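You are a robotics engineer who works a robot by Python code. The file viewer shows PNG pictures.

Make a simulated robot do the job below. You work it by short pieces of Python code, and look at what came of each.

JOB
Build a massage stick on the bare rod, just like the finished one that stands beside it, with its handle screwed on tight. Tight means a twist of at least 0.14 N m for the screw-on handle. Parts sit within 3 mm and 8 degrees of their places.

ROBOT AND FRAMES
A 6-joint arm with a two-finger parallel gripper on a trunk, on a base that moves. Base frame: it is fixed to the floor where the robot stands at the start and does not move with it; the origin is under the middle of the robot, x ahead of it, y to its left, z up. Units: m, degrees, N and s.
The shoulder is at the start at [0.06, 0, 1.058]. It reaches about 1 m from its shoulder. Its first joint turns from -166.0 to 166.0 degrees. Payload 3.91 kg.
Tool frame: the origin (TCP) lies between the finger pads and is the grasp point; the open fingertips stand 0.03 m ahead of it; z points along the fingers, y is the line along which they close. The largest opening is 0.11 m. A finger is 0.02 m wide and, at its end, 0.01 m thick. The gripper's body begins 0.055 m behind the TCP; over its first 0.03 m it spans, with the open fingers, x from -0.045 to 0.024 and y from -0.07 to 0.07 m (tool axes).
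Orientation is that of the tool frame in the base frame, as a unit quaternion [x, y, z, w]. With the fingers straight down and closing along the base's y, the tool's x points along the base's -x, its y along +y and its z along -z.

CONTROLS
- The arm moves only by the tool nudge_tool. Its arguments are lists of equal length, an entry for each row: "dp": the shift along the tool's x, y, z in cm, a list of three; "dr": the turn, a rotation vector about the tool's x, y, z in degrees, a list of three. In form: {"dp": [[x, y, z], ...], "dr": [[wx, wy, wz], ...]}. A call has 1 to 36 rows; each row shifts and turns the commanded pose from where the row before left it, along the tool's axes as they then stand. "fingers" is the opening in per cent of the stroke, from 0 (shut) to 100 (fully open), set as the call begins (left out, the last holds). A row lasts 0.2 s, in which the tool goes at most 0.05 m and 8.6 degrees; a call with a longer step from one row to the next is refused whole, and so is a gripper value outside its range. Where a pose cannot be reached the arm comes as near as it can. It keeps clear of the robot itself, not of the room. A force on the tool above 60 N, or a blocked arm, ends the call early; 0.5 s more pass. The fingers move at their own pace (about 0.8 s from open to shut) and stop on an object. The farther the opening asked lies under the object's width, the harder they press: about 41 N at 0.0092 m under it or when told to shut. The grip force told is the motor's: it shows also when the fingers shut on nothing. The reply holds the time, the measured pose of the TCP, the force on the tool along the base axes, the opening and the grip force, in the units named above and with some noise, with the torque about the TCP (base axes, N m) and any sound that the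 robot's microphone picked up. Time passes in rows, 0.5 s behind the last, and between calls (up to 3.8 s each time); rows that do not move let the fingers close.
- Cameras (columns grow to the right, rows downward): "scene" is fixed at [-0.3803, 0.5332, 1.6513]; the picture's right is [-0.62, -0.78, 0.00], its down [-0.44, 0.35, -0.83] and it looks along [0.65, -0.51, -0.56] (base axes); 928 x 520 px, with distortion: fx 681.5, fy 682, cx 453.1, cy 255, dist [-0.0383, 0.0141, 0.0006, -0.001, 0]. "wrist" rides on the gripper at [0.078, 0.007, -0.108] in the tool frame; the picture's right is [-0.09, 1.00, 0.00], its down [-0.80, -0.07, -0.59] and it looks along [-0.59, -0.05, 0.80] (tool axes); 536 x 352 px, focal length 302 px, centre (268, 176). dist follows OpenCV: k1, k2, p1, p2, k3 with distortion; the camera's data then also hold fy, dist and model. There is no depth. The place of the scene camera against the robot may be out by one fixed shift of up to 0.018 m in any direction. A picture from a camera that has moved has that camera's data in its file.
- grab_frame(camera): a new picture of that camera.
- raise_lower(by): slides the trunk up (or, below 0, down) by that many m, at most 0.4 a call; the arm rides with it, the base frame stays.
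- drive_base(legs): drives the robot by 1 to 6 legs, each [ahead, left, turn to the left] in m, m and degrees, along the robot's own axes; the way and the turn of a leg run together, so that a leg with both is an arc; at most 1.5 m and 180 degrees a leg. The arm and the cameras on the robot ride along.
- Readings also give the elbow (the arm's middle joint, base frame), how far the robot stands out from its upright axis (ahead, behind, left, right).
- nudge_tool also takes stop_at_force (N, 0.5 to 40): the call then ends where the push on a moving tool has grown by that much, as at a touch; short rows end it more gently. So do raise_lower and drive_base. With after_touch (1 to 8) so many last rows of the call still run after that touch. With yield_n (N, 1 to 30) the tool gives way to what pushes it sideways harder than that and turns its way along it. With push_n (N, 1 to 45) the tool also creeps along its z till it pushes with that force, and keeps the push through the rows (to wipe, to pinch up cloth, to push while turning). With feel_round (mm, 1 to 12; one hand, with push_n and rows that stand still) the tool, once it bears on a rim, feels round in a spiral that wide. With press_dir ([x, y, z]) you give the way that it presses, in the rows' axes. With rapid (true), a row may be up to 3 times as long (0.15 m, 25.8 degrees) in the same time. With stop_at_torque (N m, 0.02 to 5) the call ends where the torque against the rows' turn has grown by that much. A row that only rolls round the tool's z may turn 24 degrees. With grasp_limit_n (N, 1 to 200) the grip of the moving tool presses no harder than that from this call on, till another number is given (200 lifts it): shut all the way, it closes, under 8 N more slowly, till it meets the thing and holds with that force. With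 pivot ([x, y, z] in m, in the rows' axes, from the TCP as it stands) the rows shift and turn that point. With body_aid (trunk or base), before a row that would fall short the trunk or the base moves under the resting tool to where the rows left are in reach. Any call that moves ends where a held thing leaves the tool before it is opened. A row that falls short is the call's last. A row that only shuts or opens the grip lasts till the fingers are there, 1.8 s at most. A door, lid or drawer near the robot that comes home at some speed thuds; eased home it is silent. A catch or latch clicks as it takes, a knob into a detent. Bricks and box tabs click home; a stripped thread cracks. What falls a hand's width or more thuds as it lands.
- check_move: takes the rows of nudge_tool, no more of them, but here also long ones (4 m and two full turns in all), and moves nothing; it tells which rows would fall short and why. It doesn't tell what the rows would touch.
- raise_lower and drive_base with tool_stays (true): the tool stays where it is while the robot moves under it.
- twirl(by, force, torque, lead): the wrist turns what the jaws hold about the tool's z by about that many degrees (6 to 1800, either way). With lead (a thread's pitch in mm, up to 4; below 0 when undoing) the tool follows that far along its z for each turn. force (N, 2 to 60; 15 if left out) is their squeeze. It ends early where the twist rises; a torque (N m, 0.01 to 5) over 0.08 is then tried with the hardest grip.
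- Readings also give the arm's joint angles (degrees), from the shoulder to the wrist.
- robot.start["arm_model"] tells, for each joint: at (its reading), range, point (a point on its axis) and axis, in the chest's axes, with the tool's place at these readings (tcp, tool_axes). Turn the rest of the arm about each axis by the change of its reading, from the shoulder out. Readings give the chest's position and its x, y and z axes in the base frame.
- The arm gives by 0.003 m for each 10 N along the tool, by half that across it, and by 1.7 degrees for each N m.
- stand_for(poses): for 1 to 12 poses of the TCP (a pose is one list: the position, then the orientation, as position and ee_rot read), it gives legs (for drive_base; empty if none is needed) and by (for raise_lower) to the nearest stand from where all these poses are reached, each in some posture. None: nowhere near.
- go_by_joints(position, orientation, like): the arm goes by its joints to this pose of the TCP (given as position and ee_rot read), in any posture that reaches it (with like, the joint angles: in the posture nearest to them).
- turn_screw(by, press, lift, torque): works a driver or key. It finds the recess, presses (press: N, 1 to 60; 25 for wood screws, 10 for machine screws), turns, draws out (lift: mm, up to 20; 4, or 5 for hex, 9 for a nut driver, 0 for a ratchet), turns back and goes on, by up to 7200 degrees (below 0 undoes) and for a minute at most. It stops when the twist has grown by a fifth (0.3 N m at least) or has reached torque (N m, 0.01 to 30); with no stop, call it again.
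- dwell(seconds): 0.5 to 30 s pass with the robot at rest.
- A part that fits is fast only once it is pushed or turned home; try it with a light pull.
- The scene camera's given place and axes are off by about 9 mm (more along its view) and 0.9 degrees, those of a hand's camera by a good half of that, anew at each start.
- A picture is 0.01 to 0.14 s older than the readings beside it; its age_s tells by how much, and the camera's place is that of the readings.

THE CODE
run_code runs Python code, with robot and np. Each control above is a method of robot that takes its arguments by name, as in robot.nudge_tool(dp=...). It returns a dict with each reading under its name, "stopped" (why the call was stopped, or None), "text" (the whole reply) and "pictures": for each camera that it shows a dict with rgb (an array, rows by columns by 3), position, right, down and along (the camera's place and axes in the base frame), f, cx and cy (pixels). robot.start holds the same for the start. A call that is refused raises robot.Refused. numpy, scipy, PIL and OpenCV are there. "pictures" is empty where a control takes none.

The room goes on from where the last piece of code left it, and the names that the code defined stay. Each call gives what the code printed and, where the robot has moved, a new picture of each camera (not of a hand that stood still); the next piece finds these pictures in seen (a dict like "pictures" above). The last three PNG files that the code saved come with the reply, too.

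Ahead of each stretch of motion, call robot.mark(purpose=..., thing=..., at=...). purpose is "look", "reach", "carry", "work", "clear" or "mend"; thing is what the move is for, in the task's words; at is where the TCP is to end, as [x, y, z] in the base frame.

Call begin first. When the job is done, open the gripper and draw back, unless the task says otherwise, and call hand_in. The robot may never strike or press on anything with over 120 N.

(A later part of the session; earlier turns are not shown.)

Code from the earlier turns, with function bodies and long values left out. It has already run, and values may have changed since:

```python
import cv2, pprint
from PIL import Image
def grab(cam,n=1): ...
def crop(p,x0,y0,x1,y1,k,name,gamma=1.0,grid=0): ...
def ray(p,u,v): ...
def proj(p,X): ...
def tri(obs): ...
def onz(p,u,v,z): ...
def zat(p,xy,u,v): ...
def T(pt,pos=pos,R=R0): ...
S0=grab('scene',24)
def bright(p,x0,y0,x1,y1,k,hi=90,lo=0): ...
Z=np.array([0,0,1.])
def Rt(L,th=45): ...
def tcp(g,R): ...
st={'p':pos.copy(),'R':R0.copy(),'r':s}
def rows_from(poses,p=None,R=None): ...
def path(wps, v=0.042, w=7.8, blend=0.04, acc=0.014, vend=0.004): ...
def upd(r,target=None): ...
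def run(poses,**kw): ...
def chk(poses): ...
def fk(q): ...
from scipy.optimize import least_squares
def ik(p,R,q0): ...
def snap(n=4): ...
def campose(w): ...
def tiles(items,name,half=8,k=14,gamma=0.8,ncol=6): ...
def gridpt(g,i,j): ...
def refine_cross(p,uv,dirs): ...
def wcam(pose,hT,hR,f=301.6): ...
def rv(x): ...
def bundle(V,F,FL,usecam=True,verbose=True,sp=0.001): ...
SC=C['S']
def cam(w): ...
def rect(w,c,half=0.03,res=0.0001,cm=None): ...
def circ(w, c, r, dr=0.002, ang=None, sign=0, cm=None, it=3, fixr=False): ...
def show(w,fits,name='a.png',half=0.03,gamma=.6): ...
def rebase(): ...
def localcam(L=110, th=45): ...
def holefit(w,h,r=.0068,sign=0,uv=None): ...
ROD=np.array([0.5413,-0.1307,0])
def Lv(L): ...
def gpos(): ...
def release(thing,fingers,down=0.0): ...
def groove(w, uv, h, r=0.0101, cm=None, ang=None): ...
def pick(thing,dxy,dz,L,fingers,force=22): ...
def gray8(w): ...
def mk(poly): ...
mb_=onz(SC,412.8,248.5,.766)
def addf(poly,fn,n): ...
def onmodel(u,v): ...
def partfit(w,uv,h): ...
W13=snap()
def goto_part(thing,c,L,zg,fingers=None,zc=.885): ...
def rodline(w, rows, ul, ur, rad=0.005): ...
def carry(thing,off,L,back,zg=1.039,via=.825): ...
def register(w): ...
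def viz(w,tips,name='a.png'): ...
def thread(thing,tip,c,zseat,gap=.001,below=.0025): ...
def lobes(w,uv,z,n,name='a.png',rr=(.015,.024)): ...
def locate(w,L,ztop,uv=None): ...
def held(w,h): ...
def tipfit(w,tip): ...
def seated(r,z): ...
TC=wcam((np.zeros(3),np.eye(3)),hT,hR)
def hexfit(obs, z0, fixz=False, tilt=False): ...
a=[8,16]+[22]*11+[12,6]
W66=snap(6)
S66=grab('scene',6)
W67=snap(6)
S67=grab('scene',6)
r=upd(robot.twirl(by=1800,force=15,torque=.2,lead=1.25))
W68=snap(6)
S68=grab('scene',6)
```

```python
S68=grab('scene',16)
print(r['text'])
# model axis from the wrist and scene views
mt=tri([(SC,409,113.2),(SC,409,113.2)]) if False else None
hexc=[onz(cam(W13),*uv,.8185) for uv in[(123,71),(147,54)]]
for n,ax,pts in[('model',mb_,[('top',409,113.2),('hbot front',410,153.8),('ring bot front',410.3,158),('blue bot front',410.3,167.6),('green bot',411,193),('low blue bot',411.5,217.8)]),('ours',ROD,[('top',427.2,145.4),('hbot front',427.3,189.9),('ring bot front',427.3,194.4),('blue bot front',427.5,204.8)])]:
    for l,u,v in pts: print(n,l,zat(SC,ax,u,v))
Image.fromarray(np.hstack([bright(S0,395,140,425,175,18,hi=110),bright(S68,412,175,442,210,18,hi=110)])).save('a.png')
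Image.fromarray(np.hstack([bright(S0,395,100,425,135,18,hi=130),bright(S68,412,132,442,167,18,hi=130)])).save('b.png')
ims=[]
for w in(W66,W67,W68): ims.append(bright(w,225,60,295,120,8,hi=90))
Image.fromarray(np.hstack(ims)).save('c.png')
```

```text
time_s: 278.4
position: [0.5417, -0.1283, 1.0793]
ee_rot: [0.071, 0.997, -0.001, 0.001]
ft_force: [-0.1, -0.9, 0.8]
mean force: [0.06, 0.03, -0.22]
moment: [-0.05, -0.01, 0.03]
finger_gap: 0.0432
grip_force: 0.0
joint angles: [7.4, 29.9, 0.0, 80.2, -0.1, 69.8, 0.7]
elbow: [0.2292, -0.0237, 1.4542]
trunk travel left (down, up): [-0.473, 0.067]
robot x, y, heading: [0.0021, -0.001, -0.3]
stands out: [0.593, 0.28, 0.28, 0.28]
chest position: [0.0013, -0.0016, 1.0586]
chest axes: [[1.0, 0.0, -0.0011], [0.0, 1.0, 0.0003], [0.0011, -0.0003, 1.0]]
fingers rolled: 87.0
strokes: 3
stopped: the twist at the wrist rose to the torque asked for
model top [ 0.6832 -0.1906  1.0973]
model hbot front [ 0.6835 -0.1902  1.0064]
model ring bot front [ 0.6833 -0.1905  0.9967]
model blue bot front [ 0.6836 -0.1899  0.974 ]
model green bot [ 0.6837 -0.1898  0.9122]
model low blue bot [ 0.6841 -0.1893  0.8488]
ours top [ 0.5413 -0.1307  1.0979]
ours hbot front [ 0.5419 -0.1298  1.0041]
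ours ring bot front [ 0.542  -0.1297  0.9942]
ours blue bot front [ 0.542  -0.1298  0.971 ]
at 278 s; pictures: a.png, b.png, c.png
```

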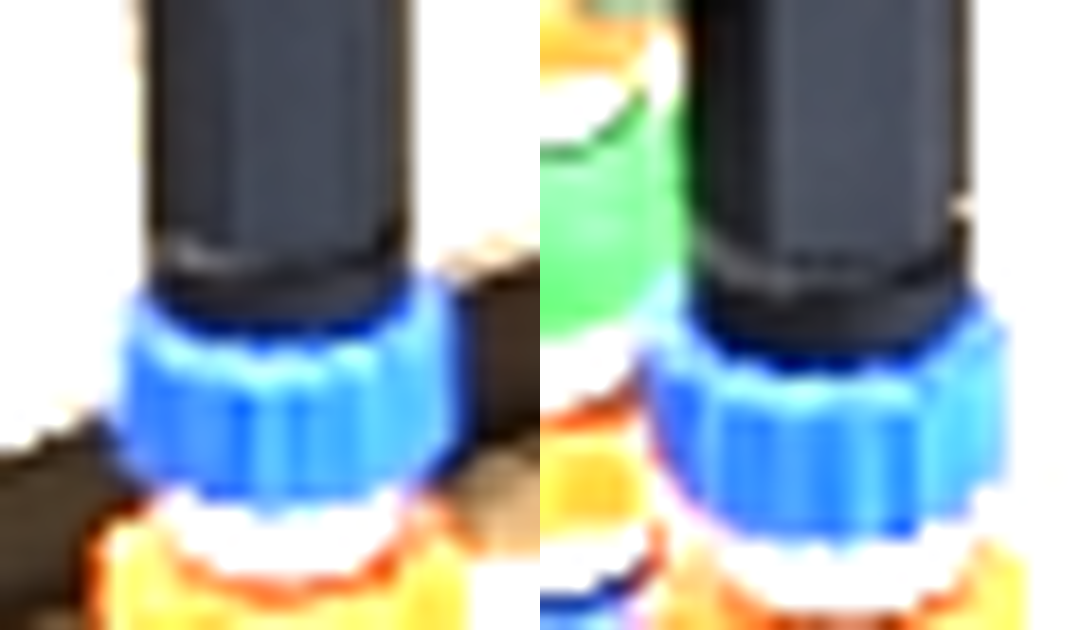

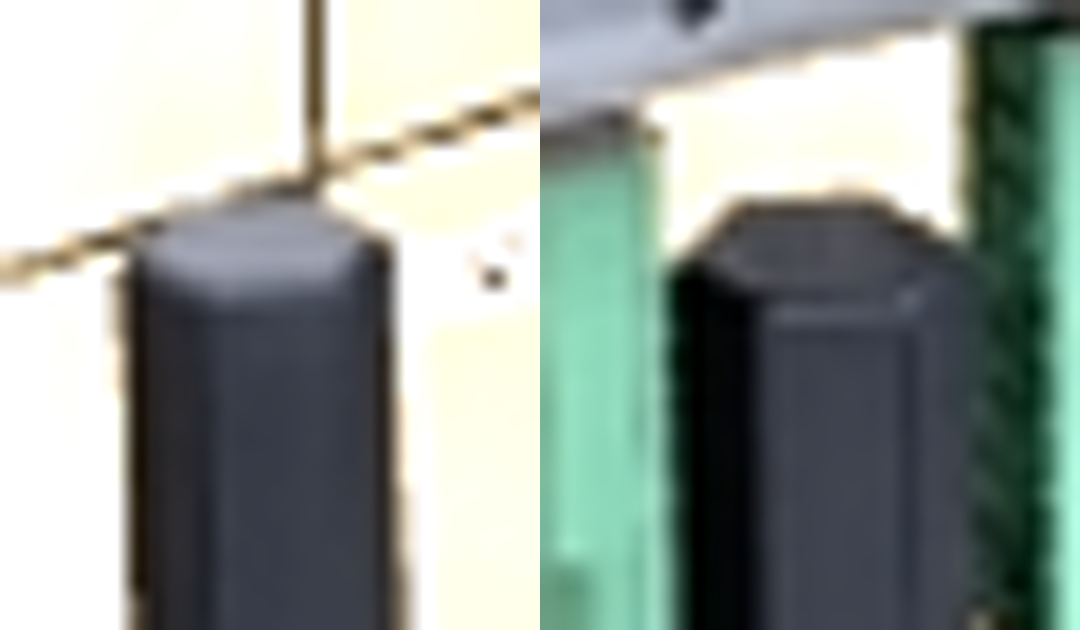

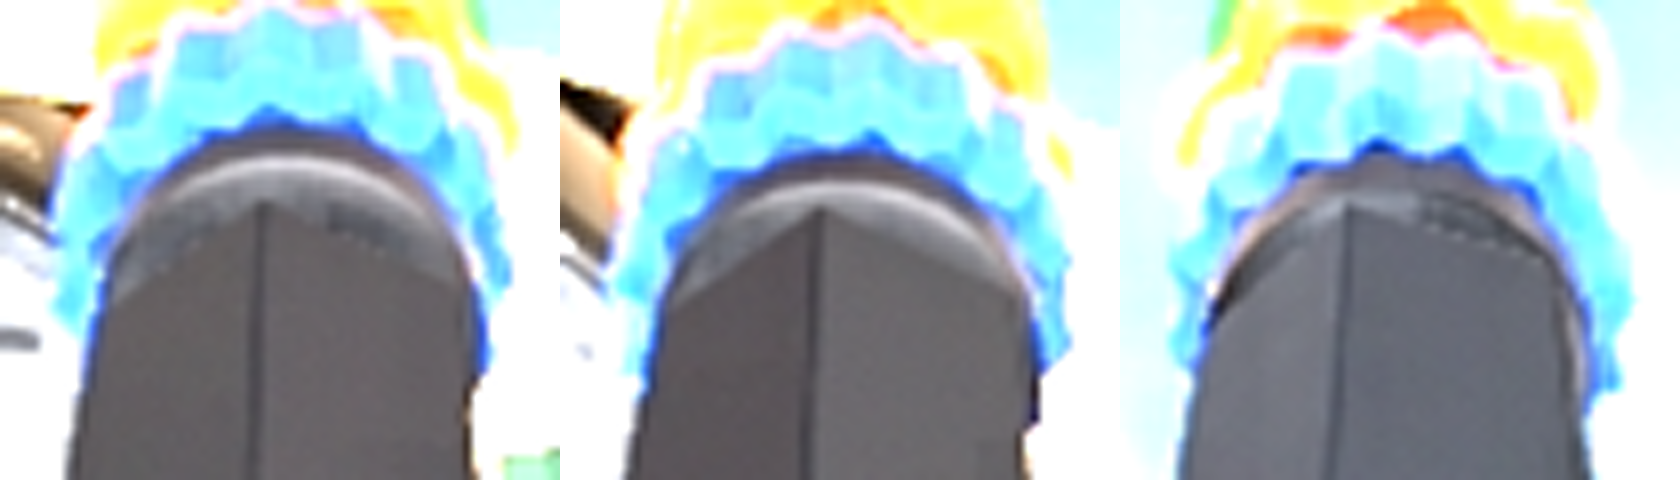

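```python
def hexfit2(obs,z0):
    def f(x):
        return np.r_[np.ravel([proj(TC,[x[0]+rad*np.cos(np.radians(60*k)+x[3]),x[1]+rad*np.sin(np.radians(60*k)+x[3]),x[2]-h])[0]-(u,v) for k,rad,h,u,v in obs])/.5,(x[2]-z0)/.001]
    o=least_squares(f,[0,0,z0,0],x_scale=[.001]*3+[.01]);print(o.x[:3],np.degrees(o.x[3]),(o.fun*.5).round(1));return o.x
hx=hexfit2([(-1,.0155,.083,220,185.5),(0,.0155,.083,247.5,163.5),(1,.0155,.083,288.5,172.3),(0,.014,.0845,248.8,170.5),(0,.0155,0,253.2,85.5),(2,.0155,.083,293.8,203.5)],.063)
yaw=float(np.degrees(hx[3]))
robot.mark(purpose='work',thing='screw-on handle',at=st['m'].tolist())
r=upd(robot.nudge_tool(dp=[[0,0,0]]*2,dr=[[0,0,yaw/2]]*2,fingers=33))
r=upd(robot.nudge_tool(dp=[[0,0,0]]*2,dr=[[0,0,0]]*2,fingers=0,grasp_limit_n=22))
j0=r['joint angles'][-1];print(j0)
W69=snap(4)
```

```text
[-0.0009 -0.0005  0.0645] -7.485522700457398 [-0.3  0.7  0.5  0.1 -1.   1.1  0.  -1.3  0.2 -0.5  0.6 -0.2  0.8]
t 279.3 G [ 0.5521 -0.1284  1.0491] err mm [0. 0. 0.] deg [0. 0. 0.] F [1.0, 0.2, 0.0] M [0.03, 0.01, 0.03] gap 0.0366 0.1 stop: None
  > joints allow a turn about the tool's z of: [180.0, -160.0]
t 280.5 G [ 0.552  -0.1285  1.0494] err mm [0. 0. 0.] deg [0. 0. 0.] F [0.3, -0.3, 2.1] M [0.01, -0.01, -0.02] gap 0.0276 18.6 stop: None
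  > mean force: [-0.03, -0.24, 0.64]
  > joints allow a turn about the tool's z of: [180.0, -160.0]
-6.5
at 281 s; pictures: scene, wrist
```

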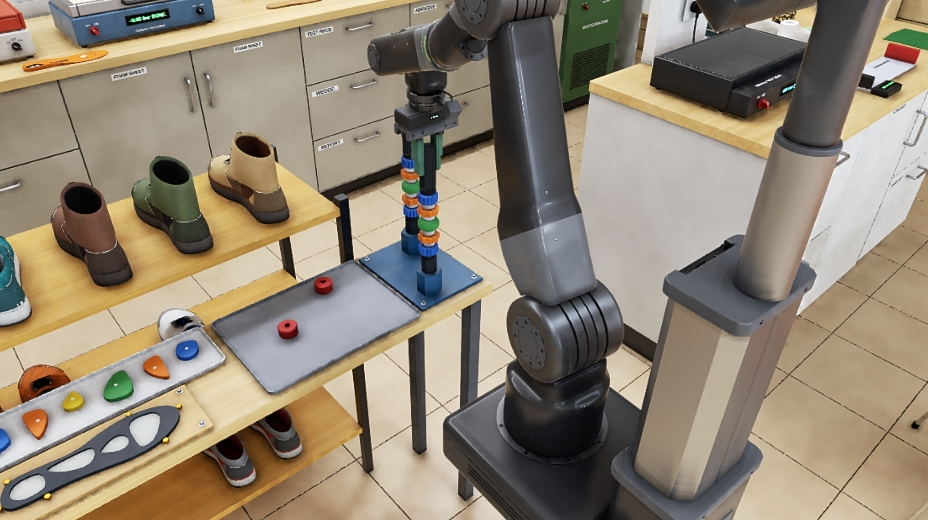

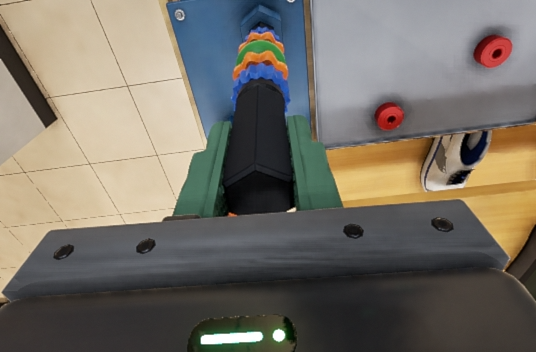

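```python
r=upd(robot.nudge_tool(dp=[[0,0,0]]*24,dr=[[0,0,.5]]*24,stop_at_torque=.19))
print(r['joint angles'][-1]-j0,r['moment'])
W70=snap(4)
Image.fromarray(np.hstack([bright(w,215,0,305,200,6,hi=160) for w in(W69,W70)])).save('a.png')
```

```text
t 282.3 G [ 0.552  -0.1288  1.0494] err mm [0. 0. 0.] deg [0. 0. 0.] F [-1.1, -1.3, -0.5] M [0.02, -0.03, 0.04] gap 0.0276 19.3 stop: stopped in row 7: the torque grew by the amount asked; the commanded pose is now the measured one
  > joints allow a turn about the tool's z of: [170.0, -160.0]
  > stopped in row 7: the torque grew by the amount asked; the commanded pose is now the measured one
2.4000000000000004 [0.02, -0.03, 0.04]
at 282 s; pictures: scene, wrist, a.png
```

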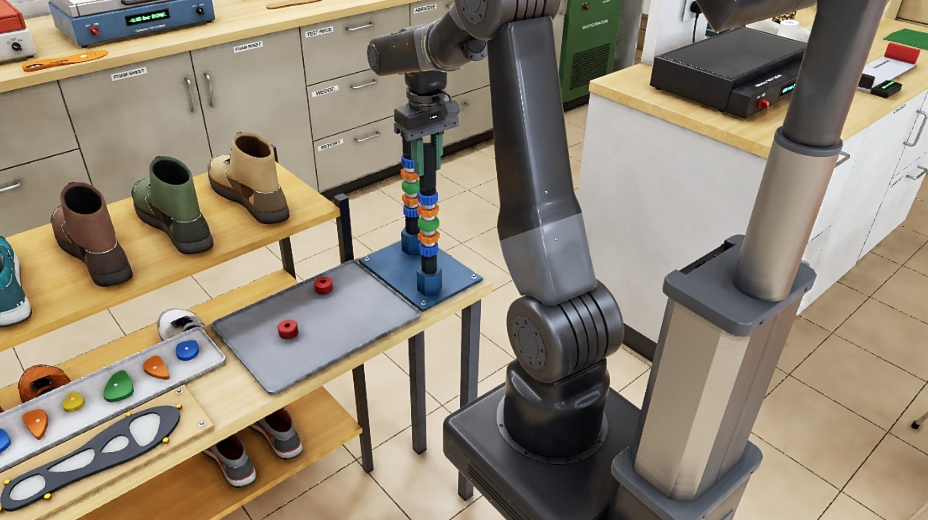

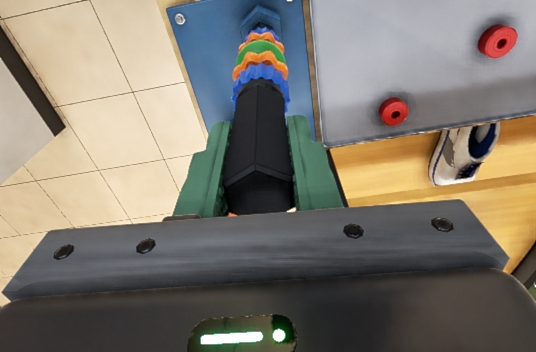

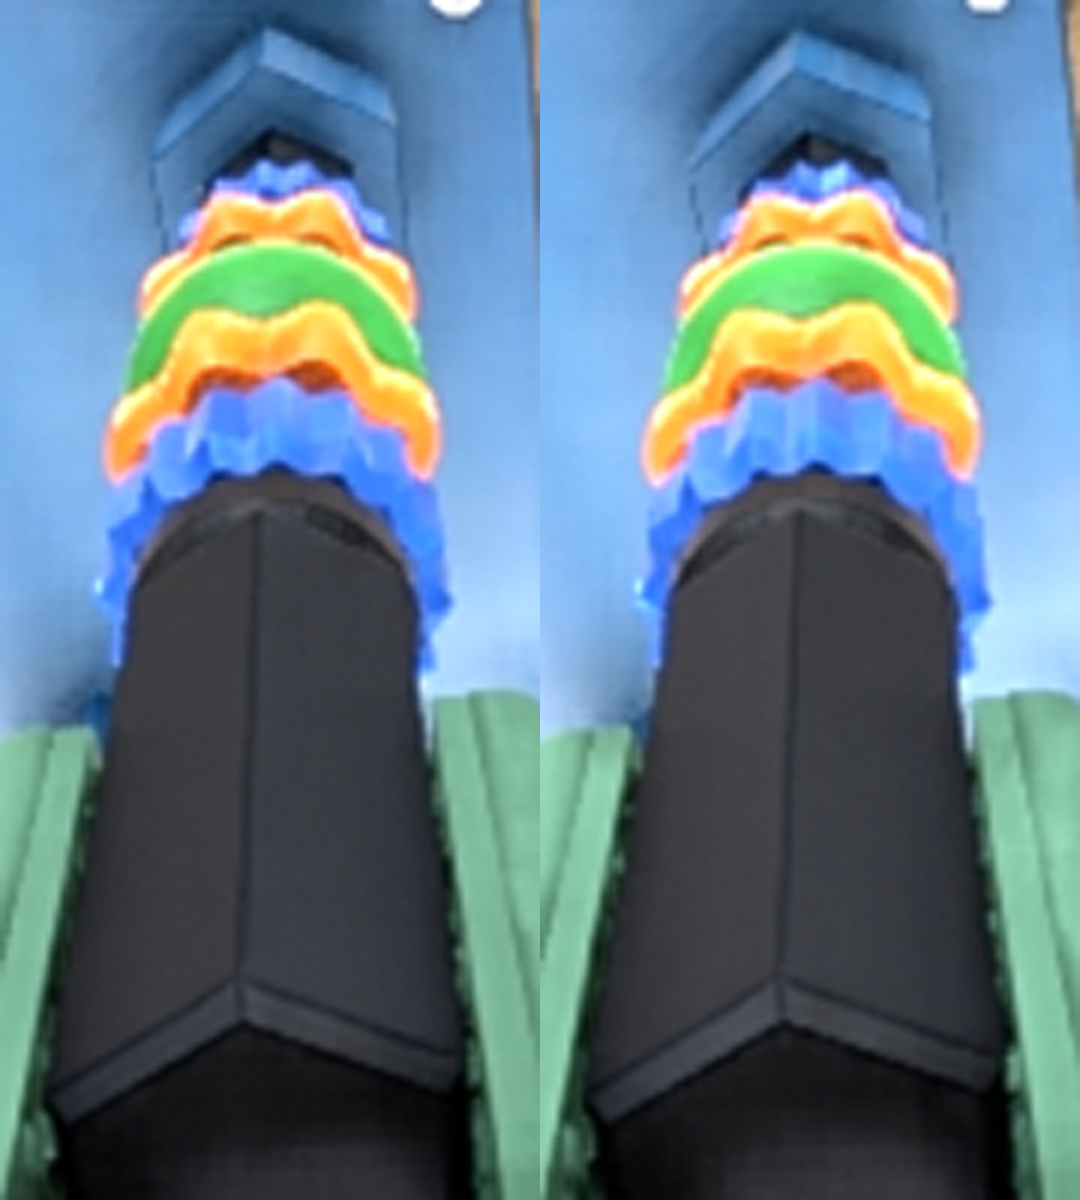

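```python
rebase();p=st['p'].copy();tp=p+[-.09,-.03,.14]
robot.mark(purpose='clear',thing='screw-on handle',at=tp.tolist())
r=run([(p,st['R'])],fingers=60)
r=run(path([(p+.085*Z,st['R']),(tp,st['R'])],blend=.04),fingers=100)
SF=grab('scene',12);WF=snap(4)
crop(SF,385,100,455,305,7,'a.png',.6,10)
Image.fromarray(np.vstack([cv2.resize(x['rgb'][100:420,0:520],None,fx=2,fy=2,interpolation=cv2.INTER_CUBIC) for x in(S0,SF)])).save('b.png')
print(zat(SC,ROD,427.2,145.4))
```

```text
t 283.1 G [ 0.5517 -0.1304  1.0494] err mm [-0.3 -1.7  0. ] deg [ 0.11 -0.    0.  ] F [-0.4, 0.6, 0.0] M [-0.03, 0.0, -0.02] gap 0.0656 0.1 stop: None
  > mean force: [-0.47, -0.37, -0.29]
  > joints allow a turn about the tool's z of: [170.0, -160.0]
t 285.8 G [ 0.4624 -0.1584  1.1892] err mm [ 0.3  0.4 -0.2] deg [-0.12 -0.11  0.11] F [0.7, -0.6, -0.8] M [-0.01, 0.0, 0.02] gap 0.1098 0.0 stop: None
  > joints allow a turn about the tool's z of: [180.0, -160.0]
[ 0.5413 -0.1307  1.0979]
at 286 s; pictures: scene, wrist, a.png, b.png
```

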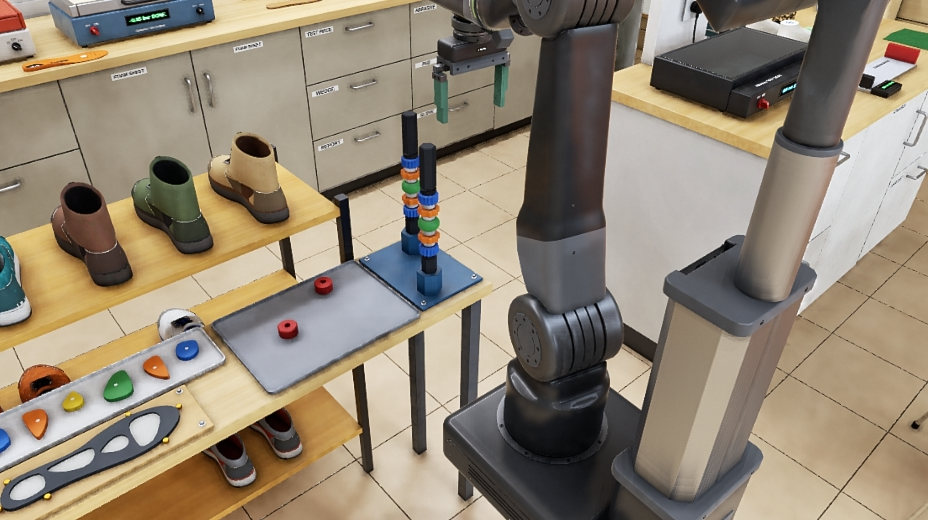

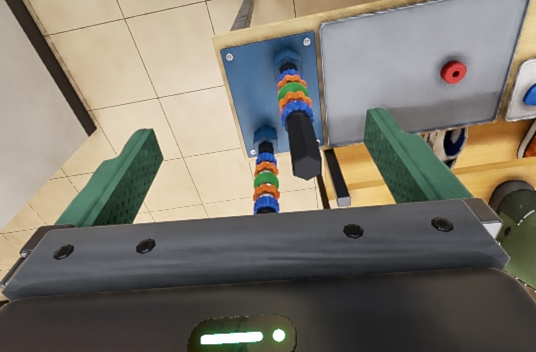

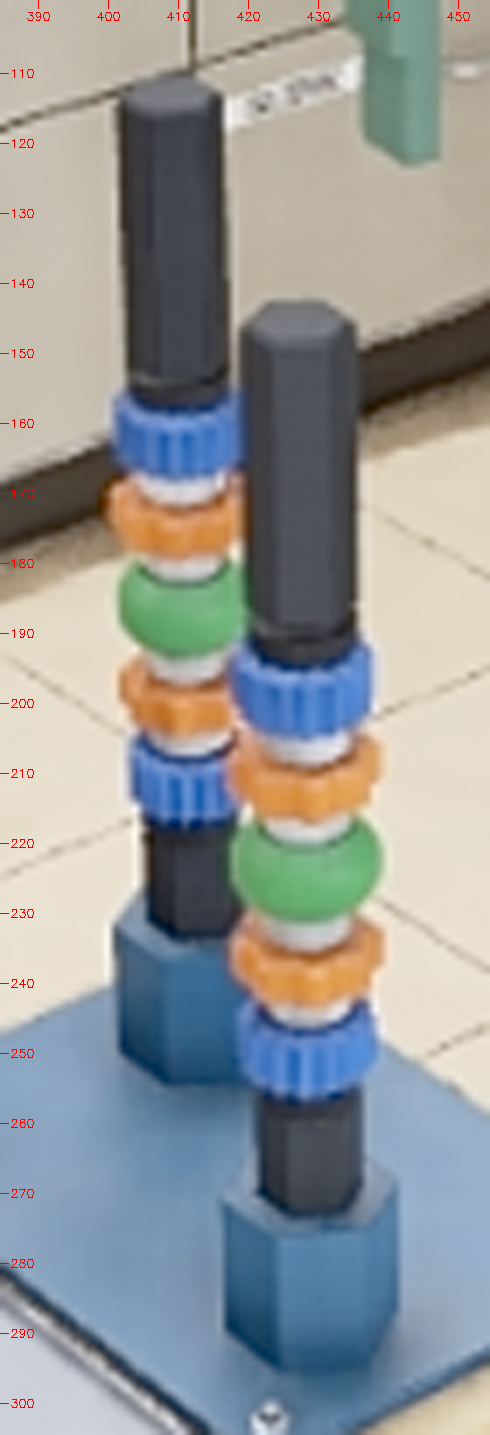

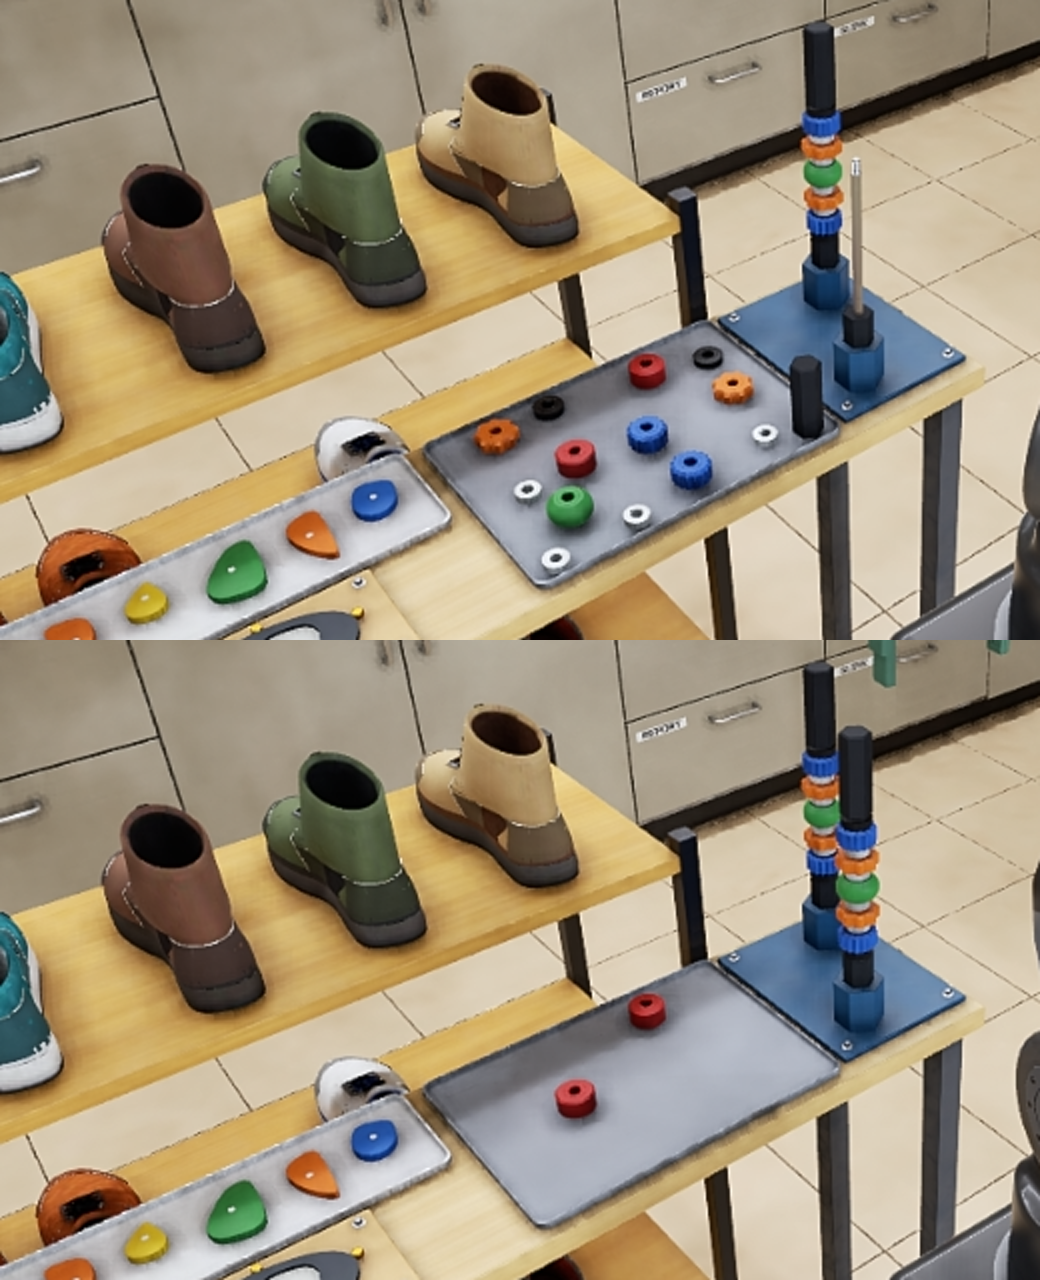

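Request:
hand_in()

```text
Handed in.
```

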